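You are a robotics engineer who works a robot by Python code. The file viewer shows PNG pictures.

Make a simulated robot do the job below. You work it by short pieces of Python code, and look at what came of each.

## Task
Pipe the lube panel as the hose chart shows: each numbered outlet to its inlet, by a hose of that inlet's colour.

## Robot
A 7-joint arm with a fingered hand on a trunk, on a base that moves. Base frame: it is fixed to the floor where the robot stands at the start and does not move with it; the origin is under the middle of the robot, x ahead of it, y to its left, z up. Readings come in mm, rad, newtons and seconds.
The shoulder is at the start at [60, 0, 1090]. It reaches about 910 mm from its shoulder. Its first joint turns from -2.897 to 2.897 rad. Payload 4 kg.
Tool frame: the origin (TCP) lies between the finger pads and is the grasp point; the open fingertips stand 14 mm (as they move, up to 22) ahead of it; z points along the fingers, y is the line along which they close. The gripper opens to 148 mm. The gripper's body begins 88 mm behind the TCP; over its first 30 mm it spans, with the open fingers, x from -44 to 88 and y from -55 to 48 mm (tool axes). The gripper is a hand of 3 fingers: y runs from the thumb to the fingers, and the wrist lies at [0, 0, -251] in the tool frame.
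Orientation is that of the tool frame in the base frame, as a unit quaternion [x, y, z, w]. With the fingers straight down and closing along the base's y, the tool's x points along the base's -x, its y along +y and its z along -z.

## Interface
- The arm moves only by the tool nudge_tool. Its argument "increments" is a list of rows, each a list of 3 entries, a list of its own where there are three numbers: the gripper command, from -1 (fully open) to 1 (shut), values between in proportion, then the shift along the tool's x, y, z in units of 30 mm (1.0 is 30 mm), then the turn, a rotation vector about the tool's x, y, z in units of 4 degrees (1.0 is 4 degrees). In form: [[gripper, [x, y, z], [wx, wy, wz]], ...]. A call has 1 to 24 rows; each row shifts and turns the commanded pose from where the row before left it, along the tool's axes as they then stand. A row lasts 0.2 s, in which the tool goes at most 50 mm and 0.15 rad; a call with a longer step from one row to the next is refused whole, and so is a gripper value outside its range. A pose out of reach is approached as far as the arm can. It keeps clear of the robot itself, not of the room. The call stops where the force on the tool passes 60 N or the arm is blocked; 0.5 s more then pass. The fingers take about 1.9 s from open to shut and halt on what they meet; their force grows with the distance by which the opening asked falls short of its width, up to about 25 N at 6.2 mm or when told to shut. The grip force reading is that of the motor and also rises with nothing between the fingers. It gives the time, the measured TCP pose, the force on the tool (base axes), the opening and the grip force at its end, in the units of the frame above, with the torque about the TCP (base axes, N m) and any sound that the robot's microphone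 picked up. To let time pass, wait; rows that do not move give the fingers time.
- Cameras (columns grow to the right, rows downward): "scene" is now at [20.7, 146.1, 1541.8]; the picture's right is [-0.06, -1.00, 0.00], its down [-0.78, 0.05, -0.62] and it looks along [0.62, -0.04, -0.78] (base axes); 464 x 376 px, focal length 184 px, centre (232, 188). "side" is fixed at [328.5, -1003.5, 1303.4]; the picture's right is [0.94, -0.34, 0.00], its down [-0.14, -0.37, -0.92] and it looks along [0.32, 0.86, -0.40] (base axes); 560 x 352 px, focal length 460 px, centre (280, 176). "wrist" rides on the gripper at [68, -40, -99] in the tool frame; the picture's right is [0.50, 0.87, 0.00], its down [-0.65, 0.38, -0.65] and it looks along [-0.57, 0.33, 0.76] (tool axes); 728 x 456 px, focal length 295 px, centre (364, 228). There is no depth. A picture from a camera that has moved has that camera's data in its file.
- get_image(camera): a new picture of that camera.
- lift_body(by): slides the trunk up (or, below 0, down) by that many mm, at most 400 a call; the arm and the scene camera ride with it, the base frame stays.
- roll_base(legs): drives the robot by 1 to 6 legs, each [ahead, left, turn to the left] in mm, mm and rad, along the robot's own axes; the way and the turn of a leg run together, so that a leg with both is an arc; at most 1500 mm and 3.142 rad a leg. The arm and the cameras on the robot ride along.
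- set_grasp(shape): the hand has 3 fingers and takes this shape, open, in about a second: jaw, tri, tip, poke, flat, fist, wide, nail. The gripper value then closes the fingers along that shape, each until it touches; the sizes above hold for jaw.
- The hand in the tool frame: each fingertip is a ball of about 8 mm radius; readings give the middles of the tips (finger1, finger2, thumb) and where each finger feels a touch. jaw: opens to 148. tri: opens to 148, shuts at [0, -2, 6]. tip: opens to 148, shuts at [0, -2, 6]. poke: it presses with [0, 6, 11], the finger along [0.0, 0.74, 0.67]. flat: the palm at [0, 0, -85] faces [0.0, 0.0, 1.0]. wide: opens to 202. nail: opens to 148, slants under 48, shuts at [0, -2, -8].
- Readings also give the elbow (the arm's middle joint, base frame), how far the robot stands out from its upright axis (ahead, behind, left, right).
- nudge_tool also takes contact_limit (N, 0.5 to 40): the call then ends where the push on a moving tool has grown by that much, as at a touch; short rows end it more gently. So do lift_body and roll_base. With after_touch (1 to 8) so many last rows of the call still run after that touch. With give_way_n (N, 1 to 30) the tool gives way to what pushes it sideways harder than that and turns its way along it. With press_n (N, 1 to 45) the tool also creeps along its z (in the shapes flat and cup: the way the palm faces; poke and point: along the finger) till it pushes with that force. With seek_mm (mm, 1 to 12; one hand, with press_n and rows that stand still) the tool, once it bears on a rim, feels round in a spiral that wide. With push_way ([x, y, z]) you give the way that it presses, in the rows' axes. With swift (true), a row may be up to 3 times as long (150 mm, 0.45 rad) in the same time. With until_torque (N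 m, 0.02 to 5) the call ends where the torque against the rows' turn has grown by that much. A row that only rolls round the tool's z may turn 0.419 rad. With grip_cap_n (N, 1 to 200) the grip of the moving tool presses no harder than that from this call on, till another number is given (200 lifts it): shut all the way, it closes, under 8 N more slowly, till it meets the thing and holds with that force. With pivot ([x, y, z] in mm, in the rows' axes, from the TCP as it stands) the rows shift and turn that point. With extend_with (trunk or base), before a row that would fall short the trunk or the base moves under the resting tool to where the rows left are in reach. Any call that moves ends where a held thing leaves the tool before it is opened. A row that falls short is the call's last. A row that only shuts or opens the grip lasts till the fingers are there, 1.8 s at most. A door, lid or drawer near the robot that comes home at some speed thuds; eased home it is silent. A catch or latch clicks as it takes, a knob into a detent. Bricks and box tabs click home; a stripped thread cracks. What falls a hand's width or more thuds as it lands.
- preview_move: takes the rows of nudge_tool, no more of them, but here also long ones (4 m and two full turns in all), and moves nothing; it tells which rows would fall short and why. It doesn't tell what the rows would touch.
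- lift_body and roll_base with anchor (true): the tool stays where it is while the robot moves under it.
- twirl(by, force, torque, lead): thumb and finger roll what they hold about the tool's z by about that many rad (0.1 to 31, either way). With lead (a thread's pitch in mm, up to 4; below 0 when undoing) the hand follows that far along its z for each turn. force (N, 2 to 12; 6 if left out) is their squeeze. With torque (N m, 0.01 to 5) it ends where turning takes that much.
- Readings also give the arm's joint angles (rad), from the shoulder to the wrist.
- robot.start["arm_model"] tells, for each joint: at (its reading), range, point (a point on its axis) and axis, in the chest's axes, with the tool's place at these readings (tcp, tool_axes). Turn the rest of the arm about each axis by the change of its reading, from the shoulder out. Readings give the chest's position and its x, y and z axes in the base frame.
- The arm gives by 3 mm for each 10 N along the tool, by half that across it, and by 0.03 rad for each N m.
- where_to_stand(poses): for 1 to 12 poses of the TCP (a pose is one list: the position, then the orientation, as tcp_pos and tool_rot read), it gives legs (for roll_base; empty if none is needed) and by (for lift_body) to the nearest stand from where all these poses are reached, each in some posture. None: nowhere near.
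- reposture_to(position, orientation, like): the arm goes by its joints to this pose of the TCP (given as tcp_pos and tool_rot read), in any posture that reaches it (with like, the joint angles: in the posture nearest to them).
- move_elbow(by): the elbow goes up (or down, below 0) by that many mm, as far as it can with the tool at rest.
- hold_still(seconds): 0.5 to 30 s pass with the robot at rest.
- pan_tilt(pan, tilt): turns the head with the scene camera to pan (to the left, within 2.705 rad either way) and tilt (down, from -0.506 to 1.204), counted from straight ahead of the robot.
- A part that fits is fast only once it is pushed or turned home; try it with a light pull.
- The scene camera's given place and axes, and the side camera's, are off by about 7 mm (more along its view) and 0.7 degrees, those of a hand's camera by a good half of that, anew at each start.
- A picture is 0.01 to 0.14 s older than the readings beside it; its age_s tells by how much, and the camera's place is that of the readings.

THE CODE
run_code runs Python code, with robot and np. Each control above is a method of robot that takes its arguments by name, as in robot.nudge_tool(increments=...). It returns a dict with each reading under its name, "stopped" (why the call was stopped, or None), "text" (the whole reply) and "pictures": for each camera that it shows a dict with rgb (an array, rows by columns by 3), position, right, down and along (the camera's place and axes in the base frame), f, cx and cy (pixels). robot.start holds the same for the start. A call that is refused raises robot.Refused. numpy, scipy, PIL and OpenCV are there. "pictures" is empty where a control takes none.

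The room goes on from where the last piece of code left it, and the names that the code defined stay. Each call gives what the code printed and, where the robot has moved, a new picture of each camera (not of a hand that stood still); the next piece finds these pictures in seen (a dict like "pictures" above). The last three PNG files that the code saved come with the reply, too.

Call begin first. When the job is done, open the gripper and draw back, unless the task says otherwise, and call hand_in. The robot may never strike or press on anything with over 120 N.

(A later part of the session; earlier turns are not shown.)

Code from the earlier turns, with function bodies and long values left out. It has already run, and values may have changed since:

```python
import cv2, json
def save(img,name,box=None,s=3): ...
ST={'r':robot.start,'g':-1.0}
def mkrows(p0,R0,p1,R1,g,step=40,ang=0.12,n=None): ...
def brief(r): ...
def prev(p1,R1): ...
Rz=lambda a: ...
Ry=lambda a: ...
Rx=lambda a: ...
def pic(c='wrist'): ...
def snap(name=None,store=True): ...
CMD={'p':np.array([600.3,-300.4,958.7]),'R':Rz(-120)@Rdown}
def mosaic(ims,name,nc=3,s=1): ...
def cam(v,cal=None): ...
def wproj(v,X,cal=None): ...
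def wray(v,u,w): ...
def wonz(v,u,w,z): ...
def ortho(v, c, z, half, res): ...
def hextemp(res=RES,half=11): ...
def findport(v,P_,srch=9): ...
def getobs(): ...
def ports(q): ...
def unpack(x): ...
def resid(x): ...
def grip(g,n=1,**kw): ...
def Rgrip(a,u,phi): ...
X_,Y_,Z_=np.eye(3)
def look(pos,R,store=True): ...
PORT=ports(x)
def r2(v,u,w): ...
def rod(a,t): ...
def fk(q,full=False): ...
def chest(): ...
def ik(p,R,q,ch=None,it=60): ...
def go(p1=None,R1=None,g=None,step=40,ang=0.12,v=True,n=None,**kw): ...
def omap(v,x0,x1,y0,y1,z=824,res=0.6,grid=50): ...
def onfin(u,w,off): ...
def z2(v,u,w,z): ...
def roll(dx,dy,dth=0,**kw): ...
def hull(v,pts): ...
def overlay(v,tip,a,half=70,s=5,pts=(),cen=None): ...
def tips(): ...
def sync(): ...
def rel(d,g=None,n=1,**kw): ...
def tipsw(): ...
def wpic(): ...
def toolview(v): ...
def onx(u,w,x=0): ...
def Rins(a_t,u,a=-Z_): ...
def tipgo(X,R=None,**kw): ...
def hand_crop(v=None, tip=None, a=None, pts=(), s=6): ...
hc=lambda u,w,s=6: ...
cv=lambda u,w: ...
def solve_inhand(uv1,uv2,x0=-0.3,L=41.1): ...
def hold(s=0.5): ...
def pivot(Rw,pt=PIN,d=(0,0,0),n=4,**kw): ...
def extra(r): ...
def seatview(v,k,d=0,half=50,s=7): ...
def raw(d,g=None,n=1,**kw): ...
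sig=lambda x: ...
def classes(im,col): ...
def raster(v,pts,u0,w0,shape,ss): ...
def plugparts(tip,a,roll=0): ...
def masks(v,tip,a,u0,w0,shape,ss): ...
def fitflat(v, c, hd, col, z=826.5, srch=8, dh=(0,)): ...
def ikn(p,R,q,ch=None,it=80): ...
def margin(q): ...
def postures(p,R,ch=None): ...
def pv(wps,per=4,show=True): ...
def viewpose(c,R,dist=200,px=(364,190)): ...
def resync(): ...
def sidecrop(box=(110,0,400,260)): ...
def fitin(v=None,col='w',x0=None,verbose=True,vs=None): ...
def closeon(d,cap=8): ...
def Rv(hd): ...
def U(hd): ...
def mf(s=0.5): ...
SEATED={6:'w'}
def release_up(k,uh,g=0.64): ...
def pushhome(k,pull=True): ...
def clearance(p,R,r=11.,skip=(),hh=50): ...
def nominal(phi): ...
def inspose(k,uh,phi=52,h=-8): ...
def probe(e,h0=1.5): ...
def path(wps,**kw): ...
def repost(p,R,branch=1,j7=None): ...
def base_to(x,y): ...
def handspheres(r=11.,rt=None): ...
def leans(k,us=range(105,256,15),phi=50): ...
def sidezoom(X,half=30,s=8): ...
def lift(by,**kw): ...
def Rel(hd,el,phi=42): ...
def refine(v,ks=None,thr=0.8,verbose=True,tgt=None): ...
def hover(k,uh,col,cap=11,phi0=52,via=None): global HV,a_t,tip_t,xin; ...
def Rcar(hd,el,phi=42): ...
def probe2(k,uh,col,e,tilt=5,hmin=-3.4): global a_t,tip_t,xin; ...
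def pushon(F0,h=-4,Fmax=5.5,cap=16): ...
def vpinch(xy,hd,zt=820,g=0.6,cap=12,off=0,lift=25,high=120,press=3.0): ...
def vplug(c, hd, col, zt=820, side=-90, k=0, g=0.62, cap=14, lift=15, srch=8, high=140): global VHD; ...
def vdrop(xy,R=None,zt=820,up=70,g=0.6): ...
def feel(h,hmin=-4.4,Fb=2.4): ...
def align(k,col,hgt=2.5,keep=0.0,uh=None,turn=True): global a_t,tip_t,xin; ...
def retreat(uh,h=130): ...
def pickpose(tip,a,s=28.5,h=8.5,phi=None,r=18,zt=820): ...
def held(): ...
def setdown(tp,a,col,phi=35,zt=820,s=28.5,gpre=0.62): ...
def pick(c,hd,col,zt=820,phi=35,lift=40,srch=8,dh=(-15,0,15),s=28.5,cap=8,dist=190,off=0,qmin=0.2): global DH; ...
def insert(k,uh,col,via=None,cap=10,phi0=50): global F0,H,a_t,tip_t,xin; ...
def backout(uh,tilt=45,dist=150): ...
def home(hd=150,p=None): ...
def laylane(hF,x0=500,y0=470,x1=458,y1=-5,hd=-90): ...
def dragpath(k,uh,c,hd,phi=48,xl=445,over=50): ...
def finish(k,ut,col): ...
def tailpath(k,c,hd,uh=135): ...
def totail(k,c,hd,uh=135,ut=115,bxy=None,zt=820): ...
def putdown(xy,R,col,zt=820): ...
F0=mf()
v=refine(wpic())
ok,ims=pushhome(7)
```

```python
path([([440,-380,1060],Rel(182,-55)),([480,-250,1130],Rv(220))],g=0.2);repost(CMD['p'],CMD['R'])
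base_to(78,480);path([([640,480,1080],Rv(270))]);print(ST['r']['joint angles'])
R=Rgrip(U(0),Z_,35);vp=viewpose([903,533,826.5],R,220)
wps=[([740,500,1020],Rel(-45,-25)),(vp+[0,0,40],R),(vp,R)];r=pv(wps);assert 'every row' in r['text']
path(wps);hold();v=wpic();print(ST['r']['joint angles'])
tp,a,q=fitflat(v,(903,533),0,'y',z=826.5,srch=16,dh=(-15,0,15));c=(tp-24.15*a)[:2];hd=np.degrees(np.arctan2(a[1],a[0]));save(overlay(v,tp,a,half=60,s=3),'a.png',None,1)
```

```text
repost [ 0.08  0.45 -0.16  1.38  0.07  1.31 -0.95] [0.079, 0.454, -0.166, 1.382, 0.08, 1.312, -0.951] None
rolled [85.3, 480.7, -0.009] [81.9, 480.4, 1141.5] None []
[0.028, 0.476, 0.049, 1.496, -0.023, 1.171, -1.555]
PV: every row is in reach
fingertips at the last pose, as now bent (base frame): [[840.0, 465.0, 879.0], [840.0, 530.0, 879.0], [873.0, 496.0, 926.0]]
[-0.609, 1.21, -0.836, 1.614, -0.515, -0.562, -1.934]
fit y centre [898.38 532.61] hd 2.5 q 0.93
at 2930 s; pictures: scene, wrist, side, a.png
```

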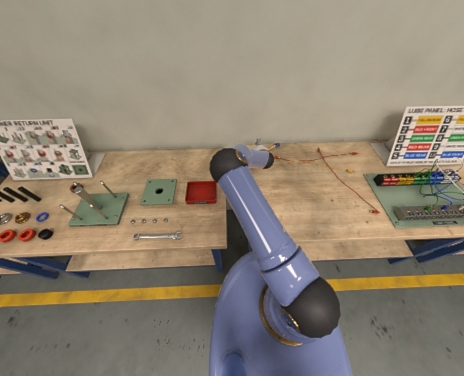

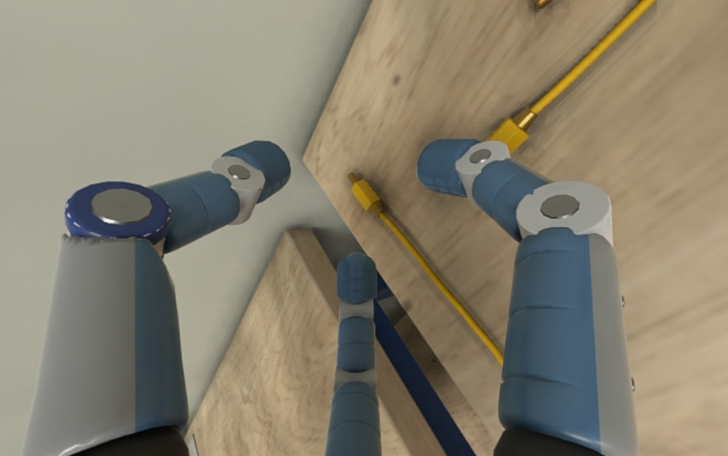

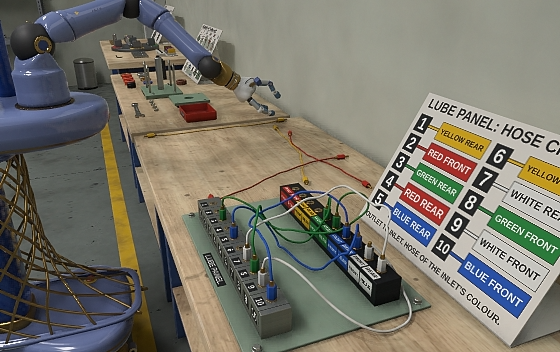

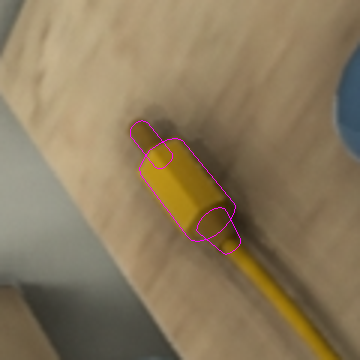

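```python
p,Rp=pickpose(tp,a,s=28.5,phi=35,zt=820)
wps=[([870,470,900],Rel(-8,0,38)),([800,280,910],Rel(-35,0,40)),([650,130,900],Rel(-62,0,40)),([500,30,885],Rel(-85,0,40)),([470,5,870],Rel(-90,0,40))]
r=pv([(p,Rp)]+wps,per=4,show=False);assert 'every row' in r['text'],r['text']
pick(c,hd,'y',zt=820)
path(wps,step=25);tip_t,a_t,xin=fitin(None,'y');im=hand_crop(None,tip_t,a_t,s=3)
tp,a=putdown((465,5),Rel(-90,0,40),'y');c=(tp-24.15*a)[:2];hd=np.degrees(np.arctan2(a[1],a[0]));save(im,'b.png',None,1)
path([([470,20,1090],Rel(-90,-35))])
```

```text
fit y centre [896.96 533.81] hd 2.3 q 0.93
finger z [828.11 827.64] dz 0.4 [[22.8, 17.4, 10.9], [-21.8, 18.0, 11.0], None]
fit y centre [898.5  533.04] hd 2.2 q 0.95
correction [1.21 0.28 0.  ] dh -0.1
w 15.8 ff 7.8 tips [[12.4, 3.0, 4.4], [-13.0, 2.8, 4.1], [-0.3, -9.1, 2.9]] touch [[7.0, 5.2, 5.8], [-8.3, 6.4, 5.4], [-0.7, -2.7, 5.5]] F [-0.55, 0.09, 2.8]
   z [828.78 829.2  839.59]
w 14.7 ff 8.2 tips [[11.1, 2.8, 4.0], [-11.1, 3.3, 2.6], [-0.1, -7.9, 2.1]] touch [[6.2, 4.5, 7.3], [-6.6, 5.1, 7.2], None] F [-0.2, 0.1, 0.4]
inhand mid [-0.27  6.91  8.18] phi 44.5 yaw 1.0 tip [  0.2  -12.02  27.43] score 109
fit y centre [468.07  -0.23] hd -90.3 q 0.71
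at 2988 s; pictures: scene, wrist, side, a.png, b.png
```

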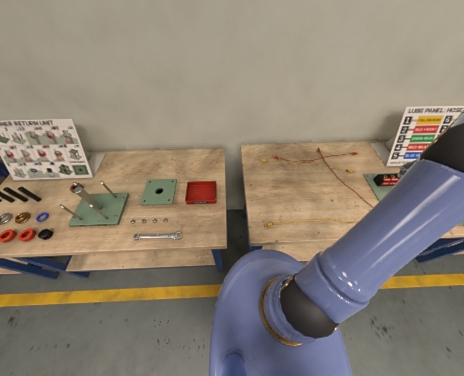

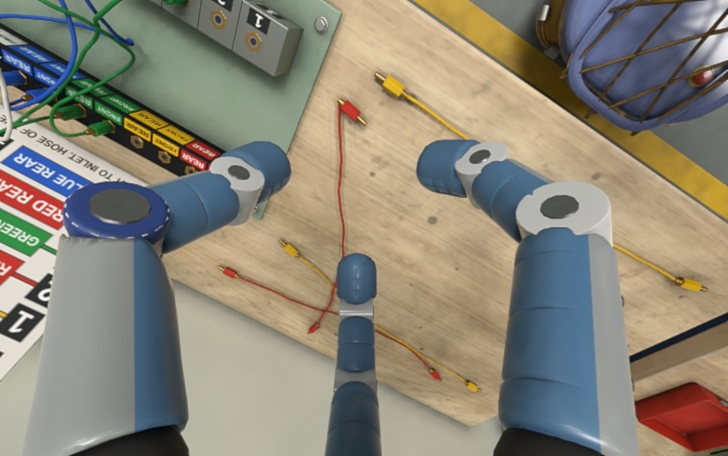

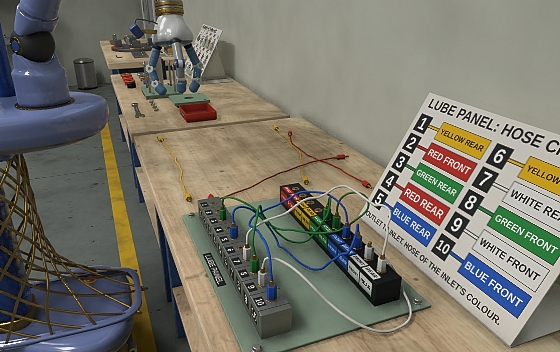

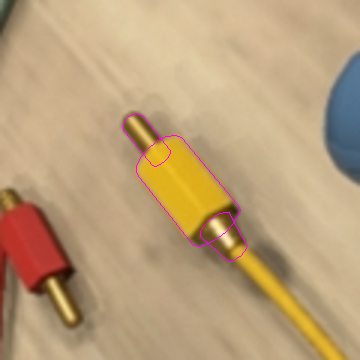

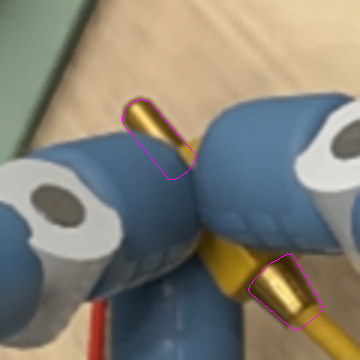

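```python
base_to(-35,-60);path([([470,20,1090],Rel(hd,-35))]);repost(CMD['p'],CMD['R'])
p,Rp=pickpose(tp,a,s=28.5,phi=35,zt=820);pi,Ri=inspose(0,225,48,26);wps=dragpath(0,225,c,hd,over=40,xl=450)
r=pv([(p+[0,0,100],Rp),(p,Rp)]+wps+[(pi,Ri),(PORT[0]+[0,0,30],Rv(225))],per=3,show=False);assert 'every row' in r['text'],r['text']
pick(c,hd,'y',zt=820)
path(wps,step=25,ang=0.12)
insert(0,225,'y')
```

```text
rolled [-37.6, -56.5, -0.001] [-37.0, -56.3, 1142.3] None []
repost [-0.44  0.39 -0.19  1.64 -0.16  1.19 -1.24] [-0.405, 0.387, -0.138, 1.63, -0.182, 1.199, -1.227] None
fit y centre [466.74   1.46] hd -90.3 q 0.81
finger z [827.81 827.76] dz -0.6 [[21.1, 18.1, 11.0], [-21.9, 18.0, 11.4], None]
fit y centre [466.61   0.95] hd -90.2 q 0.81
correction [-1.97 -1.15  0.  ] dh 0.0
w 14.5 ff 8.1 tips [[11.3, 3.1, 3.8], [-13.3, 2.7, 4.8], [-0.1, -9.4, 2.5]] touch [[7.2, 5.2, 6.4], [-8.1, 4.7, 5.7], [-0.1, -4.0, 7.0]] F [0.28, 1.14, 2.24]
   z [829.88 829.63 840.86]
w 14.0 ff 8.2 tips [[11.0, 3.2, 3.6], [-10.8, 3.5, 3.3], [-0.2, -7.5, 1.5]] touch [[6.6, 4.4, 7.9], [-5.5, 5.1, 7.4], None] F [-0.1, 0.7, -1.0]
inhand mid [-0.49  7.2   9.76] phi 60.5 yaw 1.1 tip [  0.04 -16.3   23.04] score 74
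keep 6 clear [('f270', 'ob', 1.4), ('f30', 'ob', 16.0), ('f150', 'ob', 16.4)]
inhand mid [-0.53  7.1   9.87] phi 61.3 yaw 1.2 tip [  0.05 -16.58  22.83] score 67
  e [ 0.23 -1.09  8.34] a [-0.08 -0.08 -0.99]
inhand mid [-0.51  7.04  9.87] phi 61.5 yaw 1.4 tip [  0.14 -16.69  22.74] score 68
  e [-0.67 -0.04  3.2 ] a [-0.07 -0.07 -1.  ]
feel [(0.5, 2.1), (-0.5, 2.6)] [-0.29 -0.18  2.6 ]
inhand mid [-0.42  6.81  9.96] phi 62.7 yaw 1.7 tip [  0.38 -17.17  22.34] score 60
  e [0.89 0.2  3.19] a [-0.09 -0.08 -0.99]
feel [(0.5, -0.0), (-0.5, -0.2), (-1.5, 0.1), (-2.5, 0.8), (-3.5, 1.3)] [-1.97 -0.08  1.35]
w 14.1 ff 9.8 tips [[10.4, 3.6, 3.4], [-9.7, 2.2, 2.8], [0.4, -7.2, 2.7]] touch [[4.7, 3.8, 7.2], [-5.3, 3.8, 6.3], [0.9, -4.5, 8.3]] F [-1.44, -0.37, 1.64]
['stopped in row 2: the held thing left the tool; the commanded pose is now the measured one']
 pivot [-0.45  0.4   0.74]
 pivot [0.08 1.61 2.19]
pushon [(-6.2, 3.1), (-7.5, 2.1), (-8.8, 2.3), (-10.1, 4.4), (-11.4, 5.8), (-12.7, 7.4)] [-0.06  0.54  7.38]
w 14.4 ff 14.0 tips [[10.4, 3.6, 3.4], [-10.0, 2.6, 2.7], [-0.8, -6.9, 1.3]] touch [[6.0, 5.0, 8.8], [-5.8, 5.3, 9.2], None] F [0.47, 0.25, 7.67]
at 3073 s; pictures: scene, wrist, side, a.png, b.png
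```

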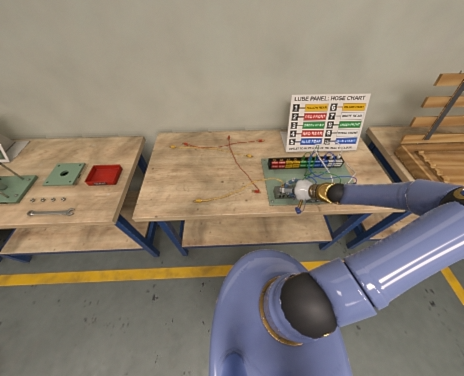

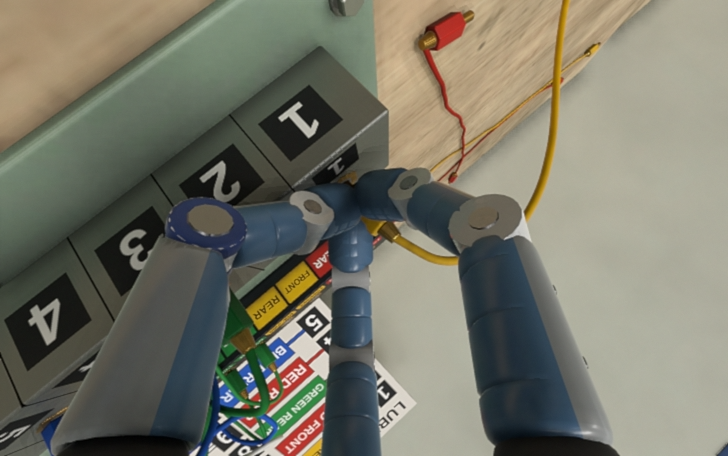

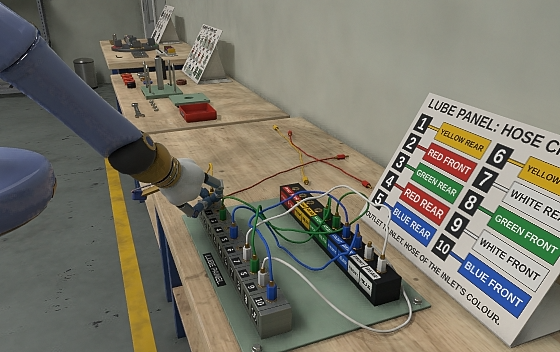

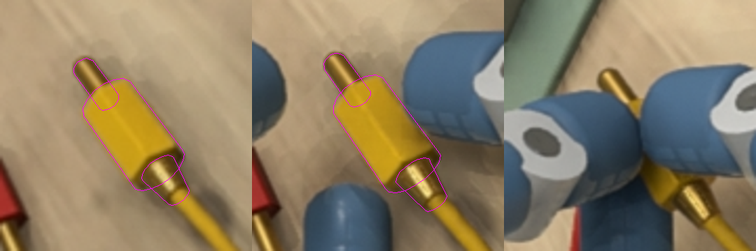

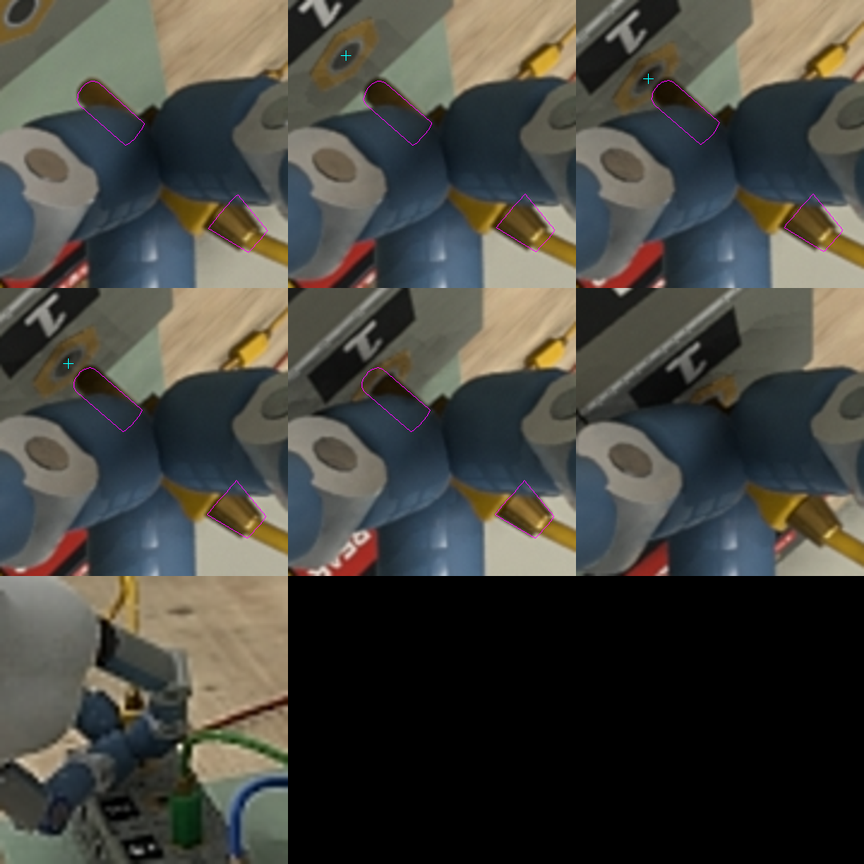

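```python
if finish(0,225,'y'):
    retreat(225,h=150)
    path([([480,60,1080],Rv(190)),([480,280,1020],Rv(150))],g=0.0);hold();v=wpic()
    save(omap(v,380,640,-100,340,z=824,res=0.7),'b.png',None,1);print(ST['r']['joint angles'])
```

```text
refine [(10, 0.86)] [-0.02  1.2  -0.14] res 0.05
w 8.7 ff 17.4 tips [[10.7, 7.4, 5.6], [-9.7, 6.4, 5.9], [-0.2, -9.5, 4.8]] touch [[6.7, 4.0, 4.6], [-6.3, 2.4, 6.8], [-0.2, -4.9, 5.4]] F [0.02, -0.69, 0.13]
[(-0.0, -0.1), (1.4, -0.6), (4.7, -1.3), (7.5, -1.5), (9.5, -1.7), (11.6, -3.4), (13.5, -3.8), (11.6, -6.0), (10.5, -7.0, 'heard: snap'), (13.9, -7.3), (18.8, -7.9)]
  pull [-0.1  -3.1  -4.42] -5.7
refine [(10, 0.85)] [-0.11  0.14 -0.25] res 0.01
SNAP
[-0.862, 0.771, -0.379, 1.225, 0.283, 1.196, 0.99]
at 3117 s; pictures: scene, wrist, side, a.png, b.png
```

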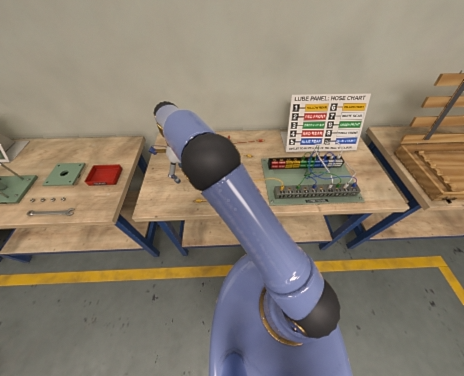

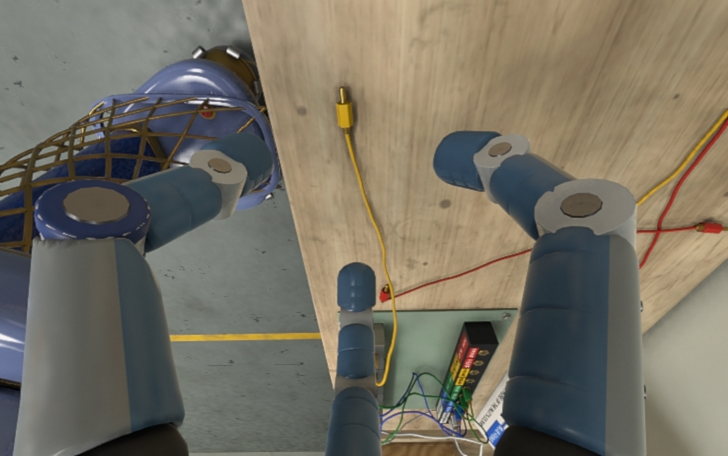

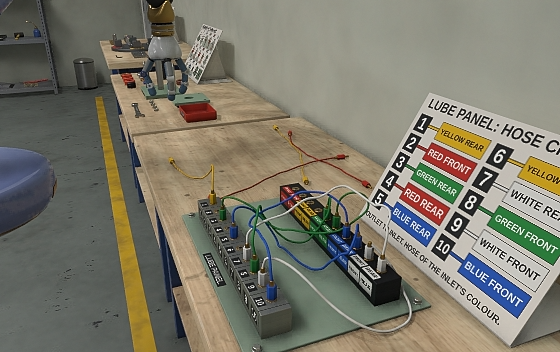

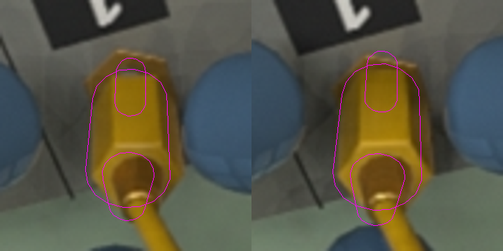

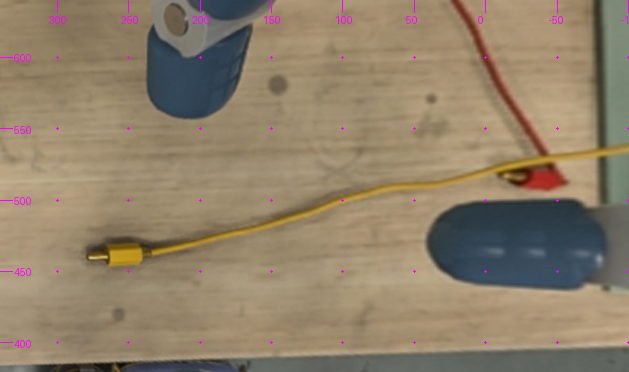

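```python
tp,a,q=fitflat(v,(462,252),94,'y',z=826.5,srch=8,dh=(-15,0,15));c=(tp-24.15*a)[:2];hd=np.degrees(np.arctan2(a[1],a[0]))
totail(13,c,hd,bxy=(45,-110))
pick(c,hd,'y',zt=820)
path(tailpath(13,c,hd),step=25,ang=0.12)
insert(13,135,'y',phi0=48)
```

```text
fit y centre [462.87 254.88] hd 93.2 q 0.81
rolled [44.3, -109.0, -0.007] [46.2, -109.9, 1138.7] None []
repost [-1.05  0.53 -0.39  1.57  0.22  1.08  2.  ] [-1.073, 0.546, -0.417, 1.564, 0.243, 1.086, 1.986] None
fit y centre [462.04 257.16] hd 94.7 q 0.84
finger z [828.43 827.74] dz -0.3 [[21.9, 18.6, 11.4], [-22.7, 18.0, 10.8], None]
fit y centre [463.56 257.  ] hd 93.9 q 0.80
correction [ 0.73 -0.79  0.  ] dh -0.9
w 13.8 ff 8.2 tips [[11.4, 3.3, 4.3], [-11.7, 2.6, 4.1], [-0.1, -9.1, 2.3]] touch [[7.7, 4.3, 6.1], [-6.3, 5.5, 5.8], [0.6, -2.7, 7.8]] F [0.52, -0.43, 2.27]
   z [828.58 829.38 839.95]
w 12.9 ff 7.6 tips [[10.6, 2.8, 4.4], [-10.6, 1.9, 4.1], [-0.2, -8.4, 2.2]] touch [[6.2, 3.9, 5.8], [-6.6, 3.8, 6.9], None] F [-0.6, -0.3, 0.1]
inhand mid [-0.3   5.91 10.12] phi 50.2 yaw 2.1 tip [  0.67 -14.82  27.4 ] score 87
keep 0 clear [('f270', 'ib', 5.9), ('f30', 'ib', 17.6), ('f150', 'ib', 18.3)]
inhand mid [-0.13  5.9   9.67] phi 52.9 yaw 2.8 tip [  1.18 -15.6   25.95] score 88
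  e [-1.96  0.85 10.14] a [-0.02  0.05 -1.  ]
inhand mid [-0.26  5.88  9.94] phi 51.8 yaw 2.3 tip [  0.85 -15.32  26.62] score 86
  e [ 0.22 -0.65  2.69] a [ 0.01 -0.02 -1.  ]
feel [(0.5, 0.0), (-0.5, 1.4), (-1.5, 2.7)] [-0.76 -0.09  2.68]
inhand mid [-0.32  5.97  9.76] phi 52.5 yaw 2.2 tip [  0.72 -15.42  26.21] score 75
  e [-0.14  0.83  3.41] a [-0.   -0.02 -1.  ]
feel [(0.5, 0.8), (-0.5, 3.0)] [-0.38  0.21  3.  ]
inhand mid [-0.23  6.18  9.84] phi 53.7 yaw 2.7 tip [  1.07 -15.54  25.83] score 74
  e [-0.02 -0.91  3.02] a [-0.01  0.01 -1.  ]
feel [(0.5, 0.3), (-0.5, 0.5), (-1.5, 0.5), (-2.5, 0.2), (-3.5, 1.5)] [-0.24 -0.08  1.53]
w 11.7 ff 10.3 tips [[10.9, 2.2, 3.1], [-10.5, 1.7, 4.1], [0.0, -7.4, 2.6]] touch [[5.1, 2.7, 7.1], [-4.2, 3.5, 8.3], None] F [0.0, -0.18, 1.14]
 pivot [-0.21 -0.13  1.26]
['stopped in row 2: the held thing left the tool; the commanded pose is now the measured one']
 pivot [ 0.77 -0.68  1.99]
['stopped in row 1: the held thing left the tool; the commanded pose is now the measured one']
pushon [(-6.2, 3.8), (-7.5, 4.3), (-8.8, 3.1), (-10.1, 5.0), (-11.4, 6.0), (-12.7, 2.6)] [ 0.04 -0.66  2.62]
w 11.6 ff 14.4 tips [[10.0, 3.0, 3.5], [-10.2, 2.6, 3.9], [-0.2, -4.6, 1.0]] touch [[5.5, 4.5, 8.2], [-6.5, 4.2, 9.0], None] F [0.28, -0.76, 2.23]
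at 3199 s; pictures: scene, wrist, side, a.png, b.png
```

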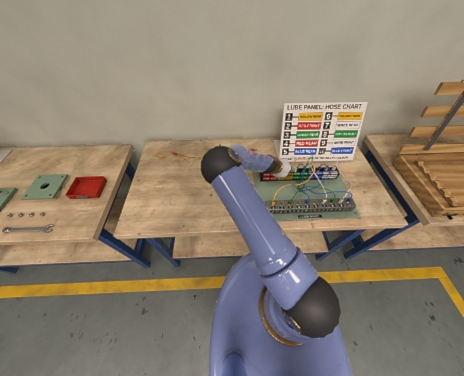

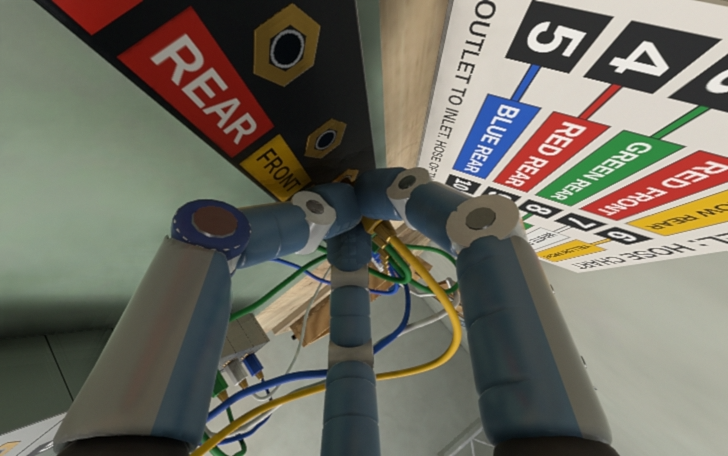

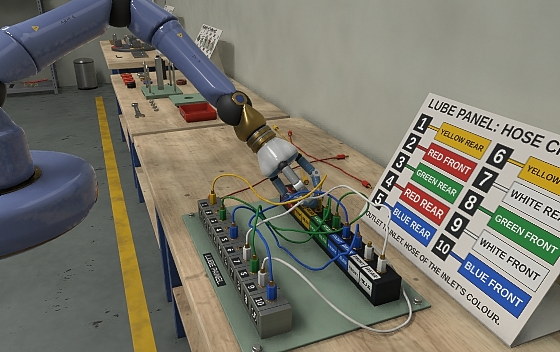

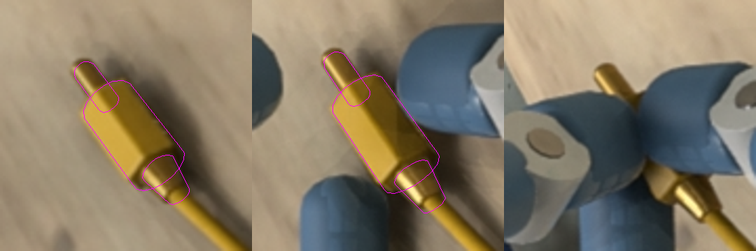

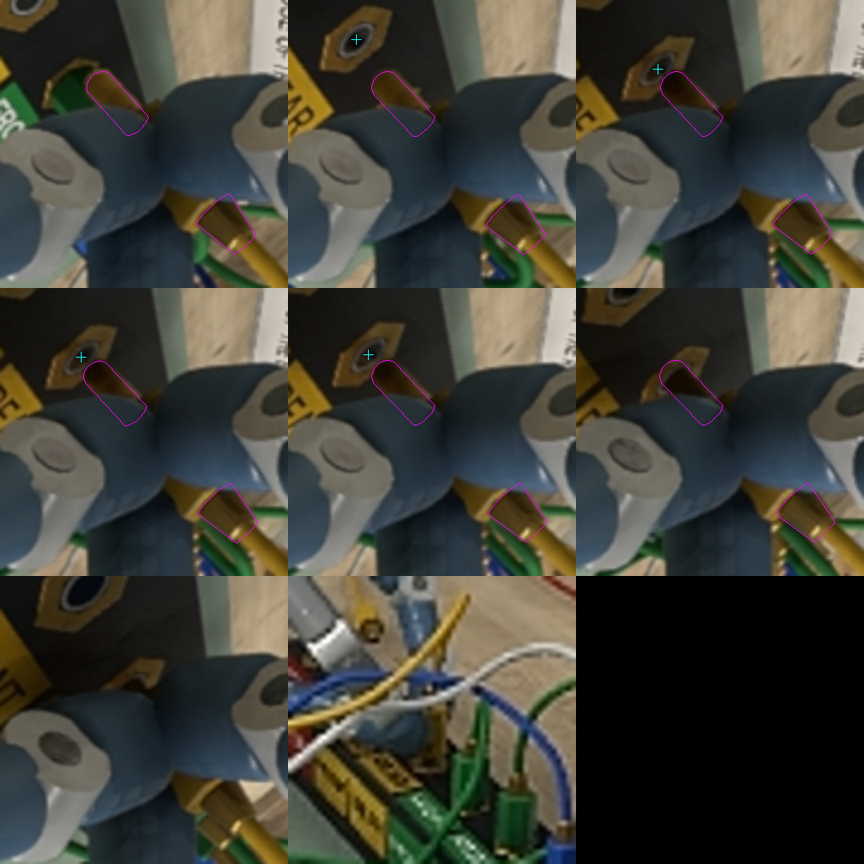

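```python
if finish(13,115,'y') and backout(112):
    path([([640,-20,1040],CMD['R']),([600,60,1100],Rv(200))],g=-0.4);repost(CMD['p'],CMD['R']);base_to(78,200)
    path([([620,200,1130],Rv(240))]);hold();v=wpic()
    save(omap(v,480,1000,-160,520,z=824,res=0.7),'b.png',None,1)
```

```text
refine [(1, 0.97), (11, 0.97), (12, 0.98)] [-0.62 -0.29  0.91] res 0.09
w 8.7 ff 24.8 tips [[9.4, 8.0, 5.2], [-11.3, 4.0, 6.5], [-0.4, -9.3, 5.2]] touch [[5.6, 6.2, 4.6], [-6.6, 2.0, 5.5], [-0.3, -5.2, 5.3]] F [-0.19, -0.16, 0.32]
[(0.3, -0.1), (4.3, -0.4), (5.4, -0.8), (6.6, -0.9), (10.2, -2.5), (11.0, -3.5), (12.6, -3.1), (9.2, -6.5, 'heard: snap'), (11.2, -6.9), (13.4, -7.1), (16.7, -7.4)]
  pull [-1.44  0.33 -2.96] -5.4
refine [(1, 0.97), (11, 0.97), (12, 0.92)] [0.34 0.54 0.13] res 0.08
SNAP
repost [-0.32  0.54  0.02  1.33 -0.01  1.27 -0.01] [-0.34, 0.538, -0.005, 1.33, 0.007, 1.278, -0.019] None
rolled [78.9, 195.6, -0.009] [78.5, 195.9, 1139.7] None []
at 3251 s; pictures: scene, wrist, side, a.png, b.png
```

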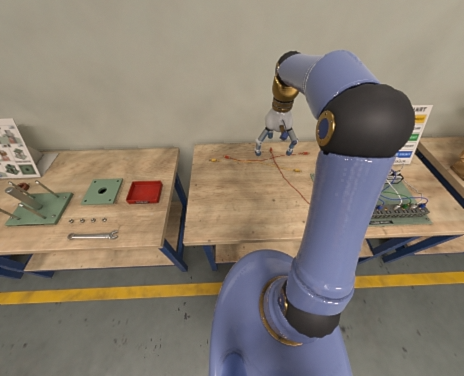

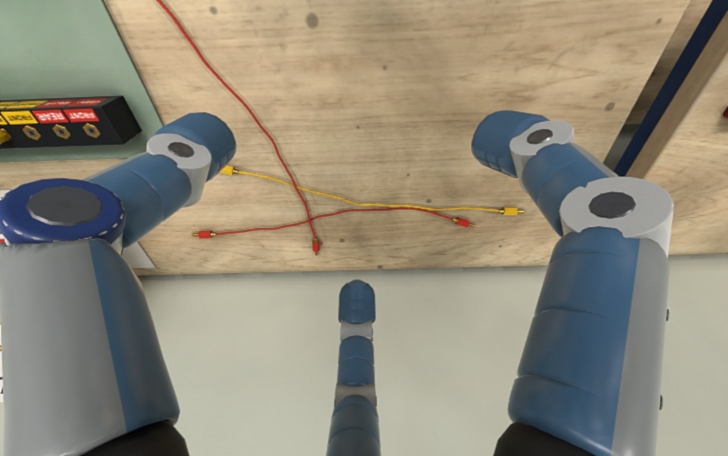

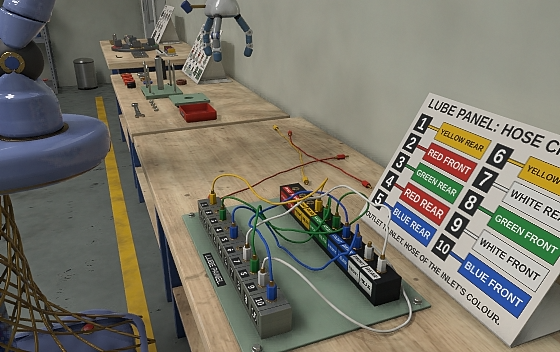

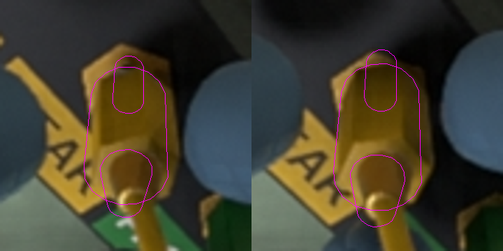

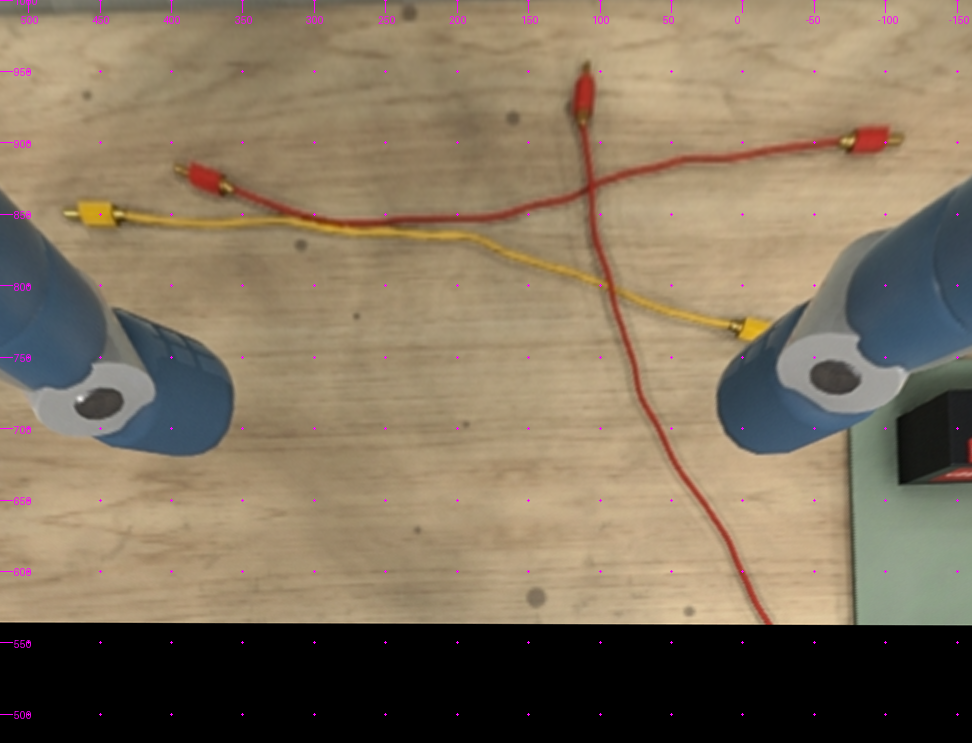

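```python
path([([660,170,1080],Rv(170)),([700,150,1030],Rv(100))],g=0.2);repost(CMD['p'],CMD['R']);path([([770,140,1000],Rel(50,-30))])
c=(935,111);hd=-2;tp=np.array([935,111,826.5])+24.15*U(hd);p,Rp=pickpose(tp,U(hd),s=28.5,phi=35,zt=820)
wps=[([890,170,900],Rel(15,0,38)),([770,300,915],Rel(50,0,40)),([610,385,900],Rel(78,0,40)),([490,400,870],Rel(93,0,40))]
r=pv([(p+[0,0,80],Rp),(p,Rp)]+wps,per=4,show=False);assert 'every row' in r['text'],r['text']
pick(c,hd,'r',zt=820)
path(wps,step=25)
tp,a=putdown((485,400),Rel(93,0,40),'r');RXc=(tp-24.15*a)[:2];RXh=np.degrees(np.arctan2(a[1],a[0]))
path([([520,330,1060],Rv(120))])
```

```text
repost [-0.03  0.73 -0.17  1.24  0.12  1.19  1.24] [-0.038, 0.73, -0.194, 1.232, 0.14, 1.194, 1.227] None
fit r centre [928.67 113.15] hd -4.0 q 0.71
finger z [829.32 828.81] dz 0.5 [[22.1, 18.2, 11.1], [-22.2, 18.3, 10.0], None]
fit r centre [929.43 112.88] hd -4.3 q 0.74
correction [ 0.64 -0.11  0.  ] dh -0.5
w 19.9 ff 7.8 tips [[12.0, 3.1, 2.5], [-12.9, 3.0, 3.5], [0.5, -11.0, 2.3]] touch [[7.4, 5.9, 4.6], [-8.3, 5.4, 5.6], None] F [-0.41, 0.57, 2.45]
   z [829.1  828.66 840.81]
w 19.2 ff 8.0 tips [[11.3, 4.9, 3.1], [-10.8, 2.6, 2.7], [0.5, -11.0, 2.3]] touch [[5.3, 6.2, 5.8], [-5.7, 6.1, 7.9], None] F [-0.1, 0.0, 0.1]
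fit r centre [484.4  407.06] hd 92.2 q 0.57
at 3320 s; pictures: scene, wrist, side, a.png
```

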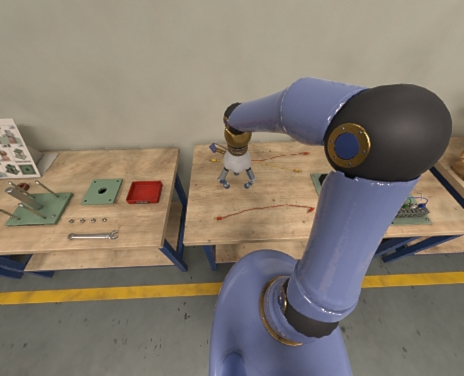

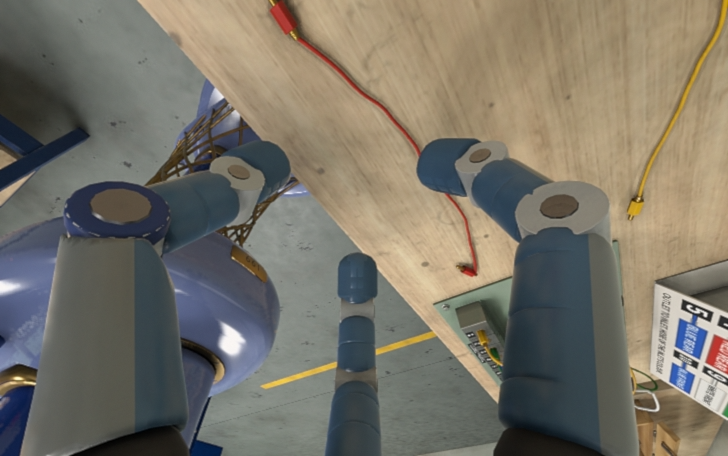

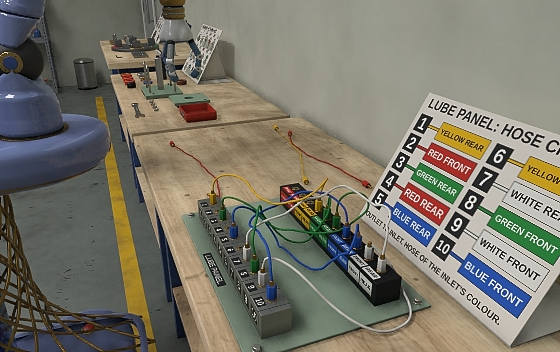

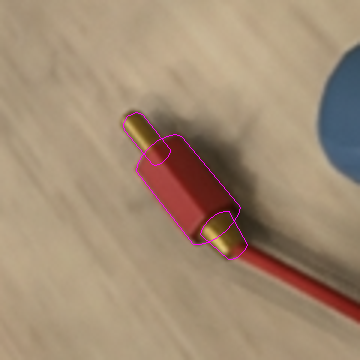

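```python
base_to(80,20);path([([700,20,1020],Rv(165))]);repost(CMD['p'],CMD['R']);hold();v=wpic()
tp,a,q=fitflat(v,(768,-8),-103,'y',z=826.5,srch=12,dh=(-15,0,15));c=(tp-24.15*a)[:2];hd=np.degrees(np.arctan2(a[1],a[0]))%360
ims=vplug(c,hd,'y',side=-90,k=0,cap=12,high=100,srch=4);assert held()
path([([710,5,855],Rv(150)),([645,15,852],Rv(148))],step=12);vdrop((640,10),up=130);hold();v=wpic()
tp,a,q=fitflat(v,(642,14),238,'y',z=826.5,srch=12,dh=(-20,0,20));c=(tp-24.15*a)[:2];hd=np.degrees(np.arctan2(a[1],a[0]))
mosaic([cv2.resize(i,(300,300)) for i in ims+[overlay(v,tp,a,half=60,s=3)]],'a.png',3)
```

```text
rolled [83.0, 21.6, -0.007] [80.0, 18.9, 1141.4] None []
repost [ 0.14  0.74  0.26  1.26 -0.19  1.16  0.38] [0.175, 0.738, 0.305, 1.271, -0.22, 1.162, 0.398] None
fit y centre [767.48  -7.16] hd -105.2 q 0.79
clear [('f150', 'ib', 86.1), ('body', 'ib', 96.2), ('f30', 6, 99.0)]
fit y centre [768.33  -5.42] hd 255.5 q 0.83
down [829.44 829.28 829.27] [-0.08  0.09  2.77]
w 17.0 ff 4.5 tips [[11.7, 9.1, 4.7], [-8.1, 8.3, 2.9], [0.4, -15.2, 5.9]] touch [[7.3, 3.4, 7.2], [-7.1, 1.9, 5.9], [-1.5, -11.3, 8.8]] F [0.18, 0.04, 3.08]
w 14.8 ff 8.2 tips [[8.2, 8.1, 3.1], [-8.1, 7.0, 2.8], [0.2, -13.2, 5.2]] touch [[6.5, 3.5, 9.1], [-8.3, 1.9, 10.8], [-0.8, -7.9, 8.1]] F [0.14, -0.02, -0.32]
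drop at [639.5   9.4 838.1]
fit y centre [633.43   5.94] hd 227.7 q 0.86
at 3349 s; pictures: scene, wrist, side, a.png
```

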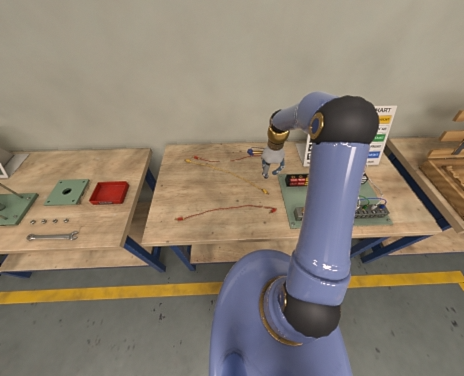

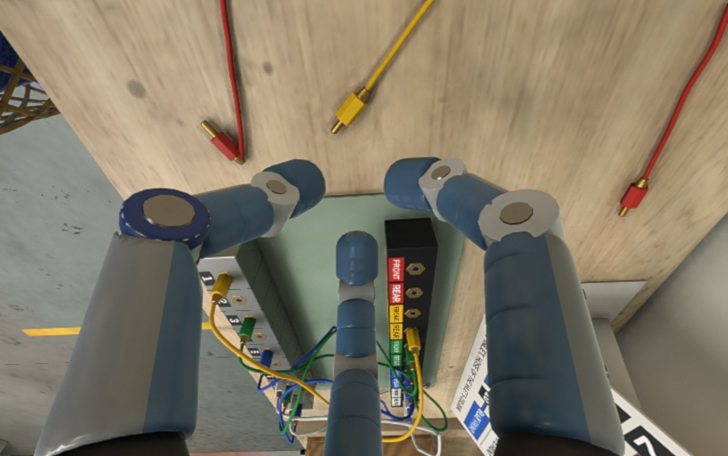

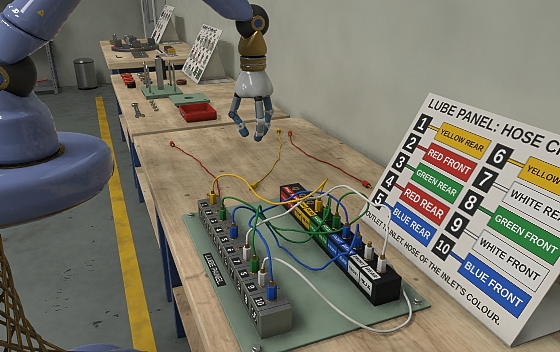

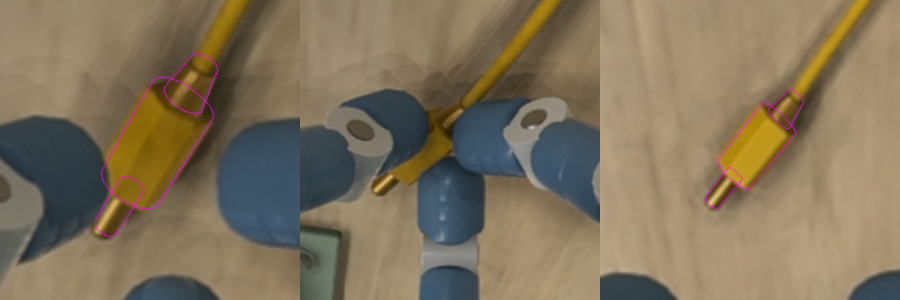

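```python
hd=hd%360;base_to(80,60);path([([640,20,1040],Rv(230))]);repost(CMD['p'],CMD['R'])
DH=7;p,Rp=pickpose(tp,a,s=28.5,phi=35,zt=820);DH=0
pi,Ri=inspose(12,135,48,30)
wps=[([615,-70,890],Rel(252,-3)),([610,-195,890],Rel(262,-8)),([650,-130,945],Rel(205,-50)),([675,-135,940],Rel(150,-82)),(pi+[-10,35,4],Ri)]
r=pv([(p+[0,0,80],Rp),(p,Rp)]+wps+[(PORT[12]+[0,0,30],Rv(115))],per=3,show=False);assert 'every row' in r['text'],r['text']
print([clearance(np.array(w[0],float),w[1])[0] for w in wps])
pick(c,hd,'y',zt=820,off=7)
path(wps,step=25,ang=0.12)
insert(12,135,'y',phi0=48)
```

```text
rolled [78.8, 57.8, -0.003] [77.7, 58.2, 1139.9] None []
repost [-0.05  0.54 -0.17  1.53  0.1   1.08 -1.02] [-0.017, 0.534, -0.122, 1.531, 0.075, 1.084, -1.005] None
[('f150', 'ib', 42.4), ('f150', 'ib', 21.5), ('f150', 'ib', 62.0), ('f270', 'ib', 56.3), ('f270', 'ib', 44.4)]
fit y centre [632.72   7.74] hd 228.6 q 0.81
finger z [829.78 829.46] dz -0.8 [[22.5, 16.4, 10.7], [-21.8, 17.2, 11.2], None]
fit y centre [632.59   7.59] hd -131.6 q 0.81
correction [ 0.24 -1.27  0.  ] dh -0.4
w 12.7 ff 8.0 tips [[11.1, 1.2, 5.5], [-12.6, 2.3, 5.0], [-0.4, -9.6, 3.2]] touch [[7.0, 3.1, 7.1], [-7.1, 4.7, 5.7], [-0.3, -3.8, 7.1]] F [0.93, 0.1, 3.34]
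   z [829.16 828.54 839.32]
w 11.8 ff 7.8 tips [[11.0, 1.7, 4.5], [-11.5, 1.3, 4.4], [0.2, -7.7, 2.1]] touch [[6.1, 4.2, 7.0], [-5.3, 4.2, 6.7], None] F [0.3, -0.3, -0.2]
inhand mid [-0.42 11.22  4.18] phi 76.2 yaw -1.6 tip [ -1.2 -15.   10.6] score 79
keep 20 clear [('f270', 'ib', -7.5), ('f150', 'ib', 7.6), ('f150', 13, 8.7)]
inhand mid [-0.68  9.22  8.08] phi 82.7 yaw -0.4 tip [ -0.88 -17.56  11.52] score 36
  e [ 0.94 -0.67  5.49] a [-0.31  0.32 -0.9 ]
inhand mid [-0.55  9.14  7.22] phi 81.8 yaw -0.3 tip [ -0.68 -17.59  11.06] score 55
  e [-0.48  1.22  3.65] a [-0.23  0.24 -0.94]
['stopped in row 2: the held thing left the tool; the commanded pose is now the measured one']
feel [(0.5, 0.9), (-0.5, -0.3), (-1.5, 0.5), (-2.5, -1.0), (-3.5, -0.1)] [ 0.2   0.08 -0.14]
w 10.2 ff 9.6 tips [[10.3, 2.1, 3.7], [-10.4, 4.1, 4.2], [0.6, -6.7, 2.5]] touch [[6.5, 3.8, 7.3], [-5.0, 4.8, 9.3], None] F [-0.07, 0.49, 2.42]
['stopped in row 2: the held thing left the tool; the commanded pose is now the measured one']
 pivot [ 0.07 -0.77 -0.97]
['stopped in row 2: the held thing left the tool; the commanded pose is now the measured one']
 pivot [ 0.05 -0.2  -1.27]
 pivot [ 0.8  -1.36  0.39]
 pivot [ 0.33 -0.72  0.25]
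pushon [(-7.6, 1.4), (-8.9, 0.9), (-10.2, -2.9), (-11.5, -2.7), (-12.8, -2.7)] [ 0.2  -0.13 -2.66]
w 0.0 ff 13.9 tips [[6.0, 3.6, 5.3], [-4.9, 4.0, 5.8], [-0.5, -6.5, 6.3]] touch None F [-0.07, 0.28, -0.1]
at 3428 s; pictures: scene, wrist, side, a.png, b.png
```

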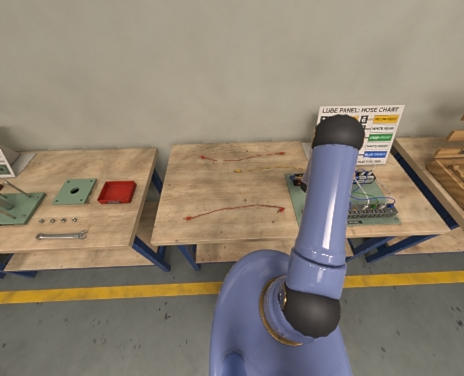

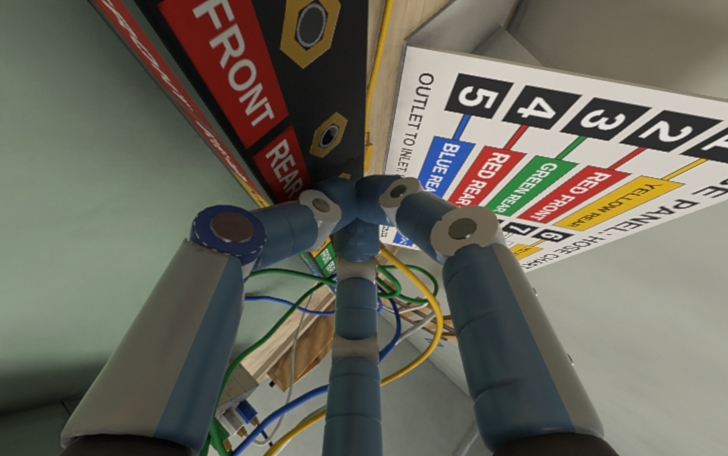

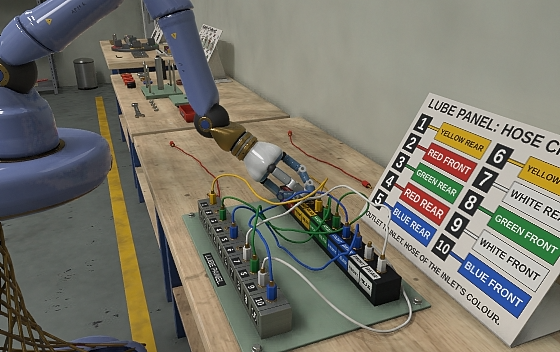

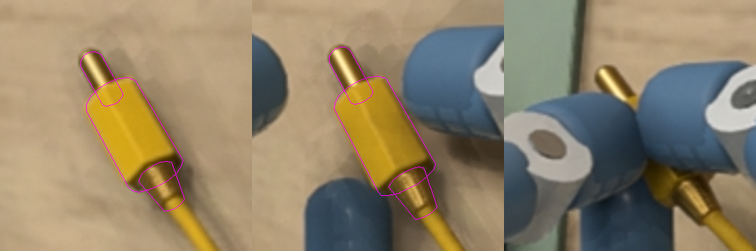

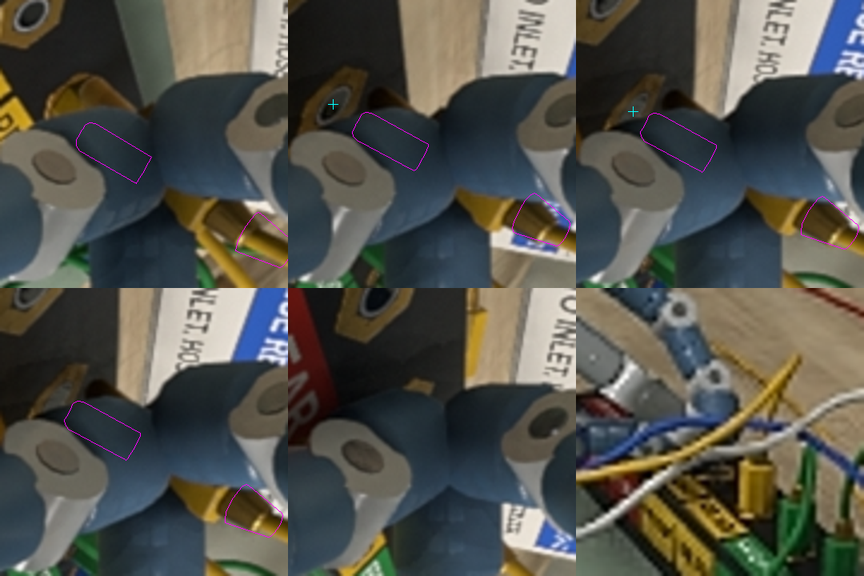

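```python
u=U(135);p0=CMD['p'].copy()
for d in (u*8+[0,0,18],u*50+[0,0,45],u*90+[0,0,110]):
    r=go(p0+d,v=False,step=10,contact_limit=3)
    if r['stopped']:break
path([([700,-60,1060],Rv(160))],g=-0.2);repost(CMD['p'],CMD['R']);hold();v=wpic()
save(omap(v,620,900,-340,0,z=826,res=0.5),'a.png',None,1)
```

```text
repost [ 0.33  0.75  0.25  1.1  -0.18  1.31  0.24] [0.314, 0.752, 0.216, 1.101, -0.157, 1.307, 0.229] None
at 3440 s; pictures: scene, wrist, side, a.png
```

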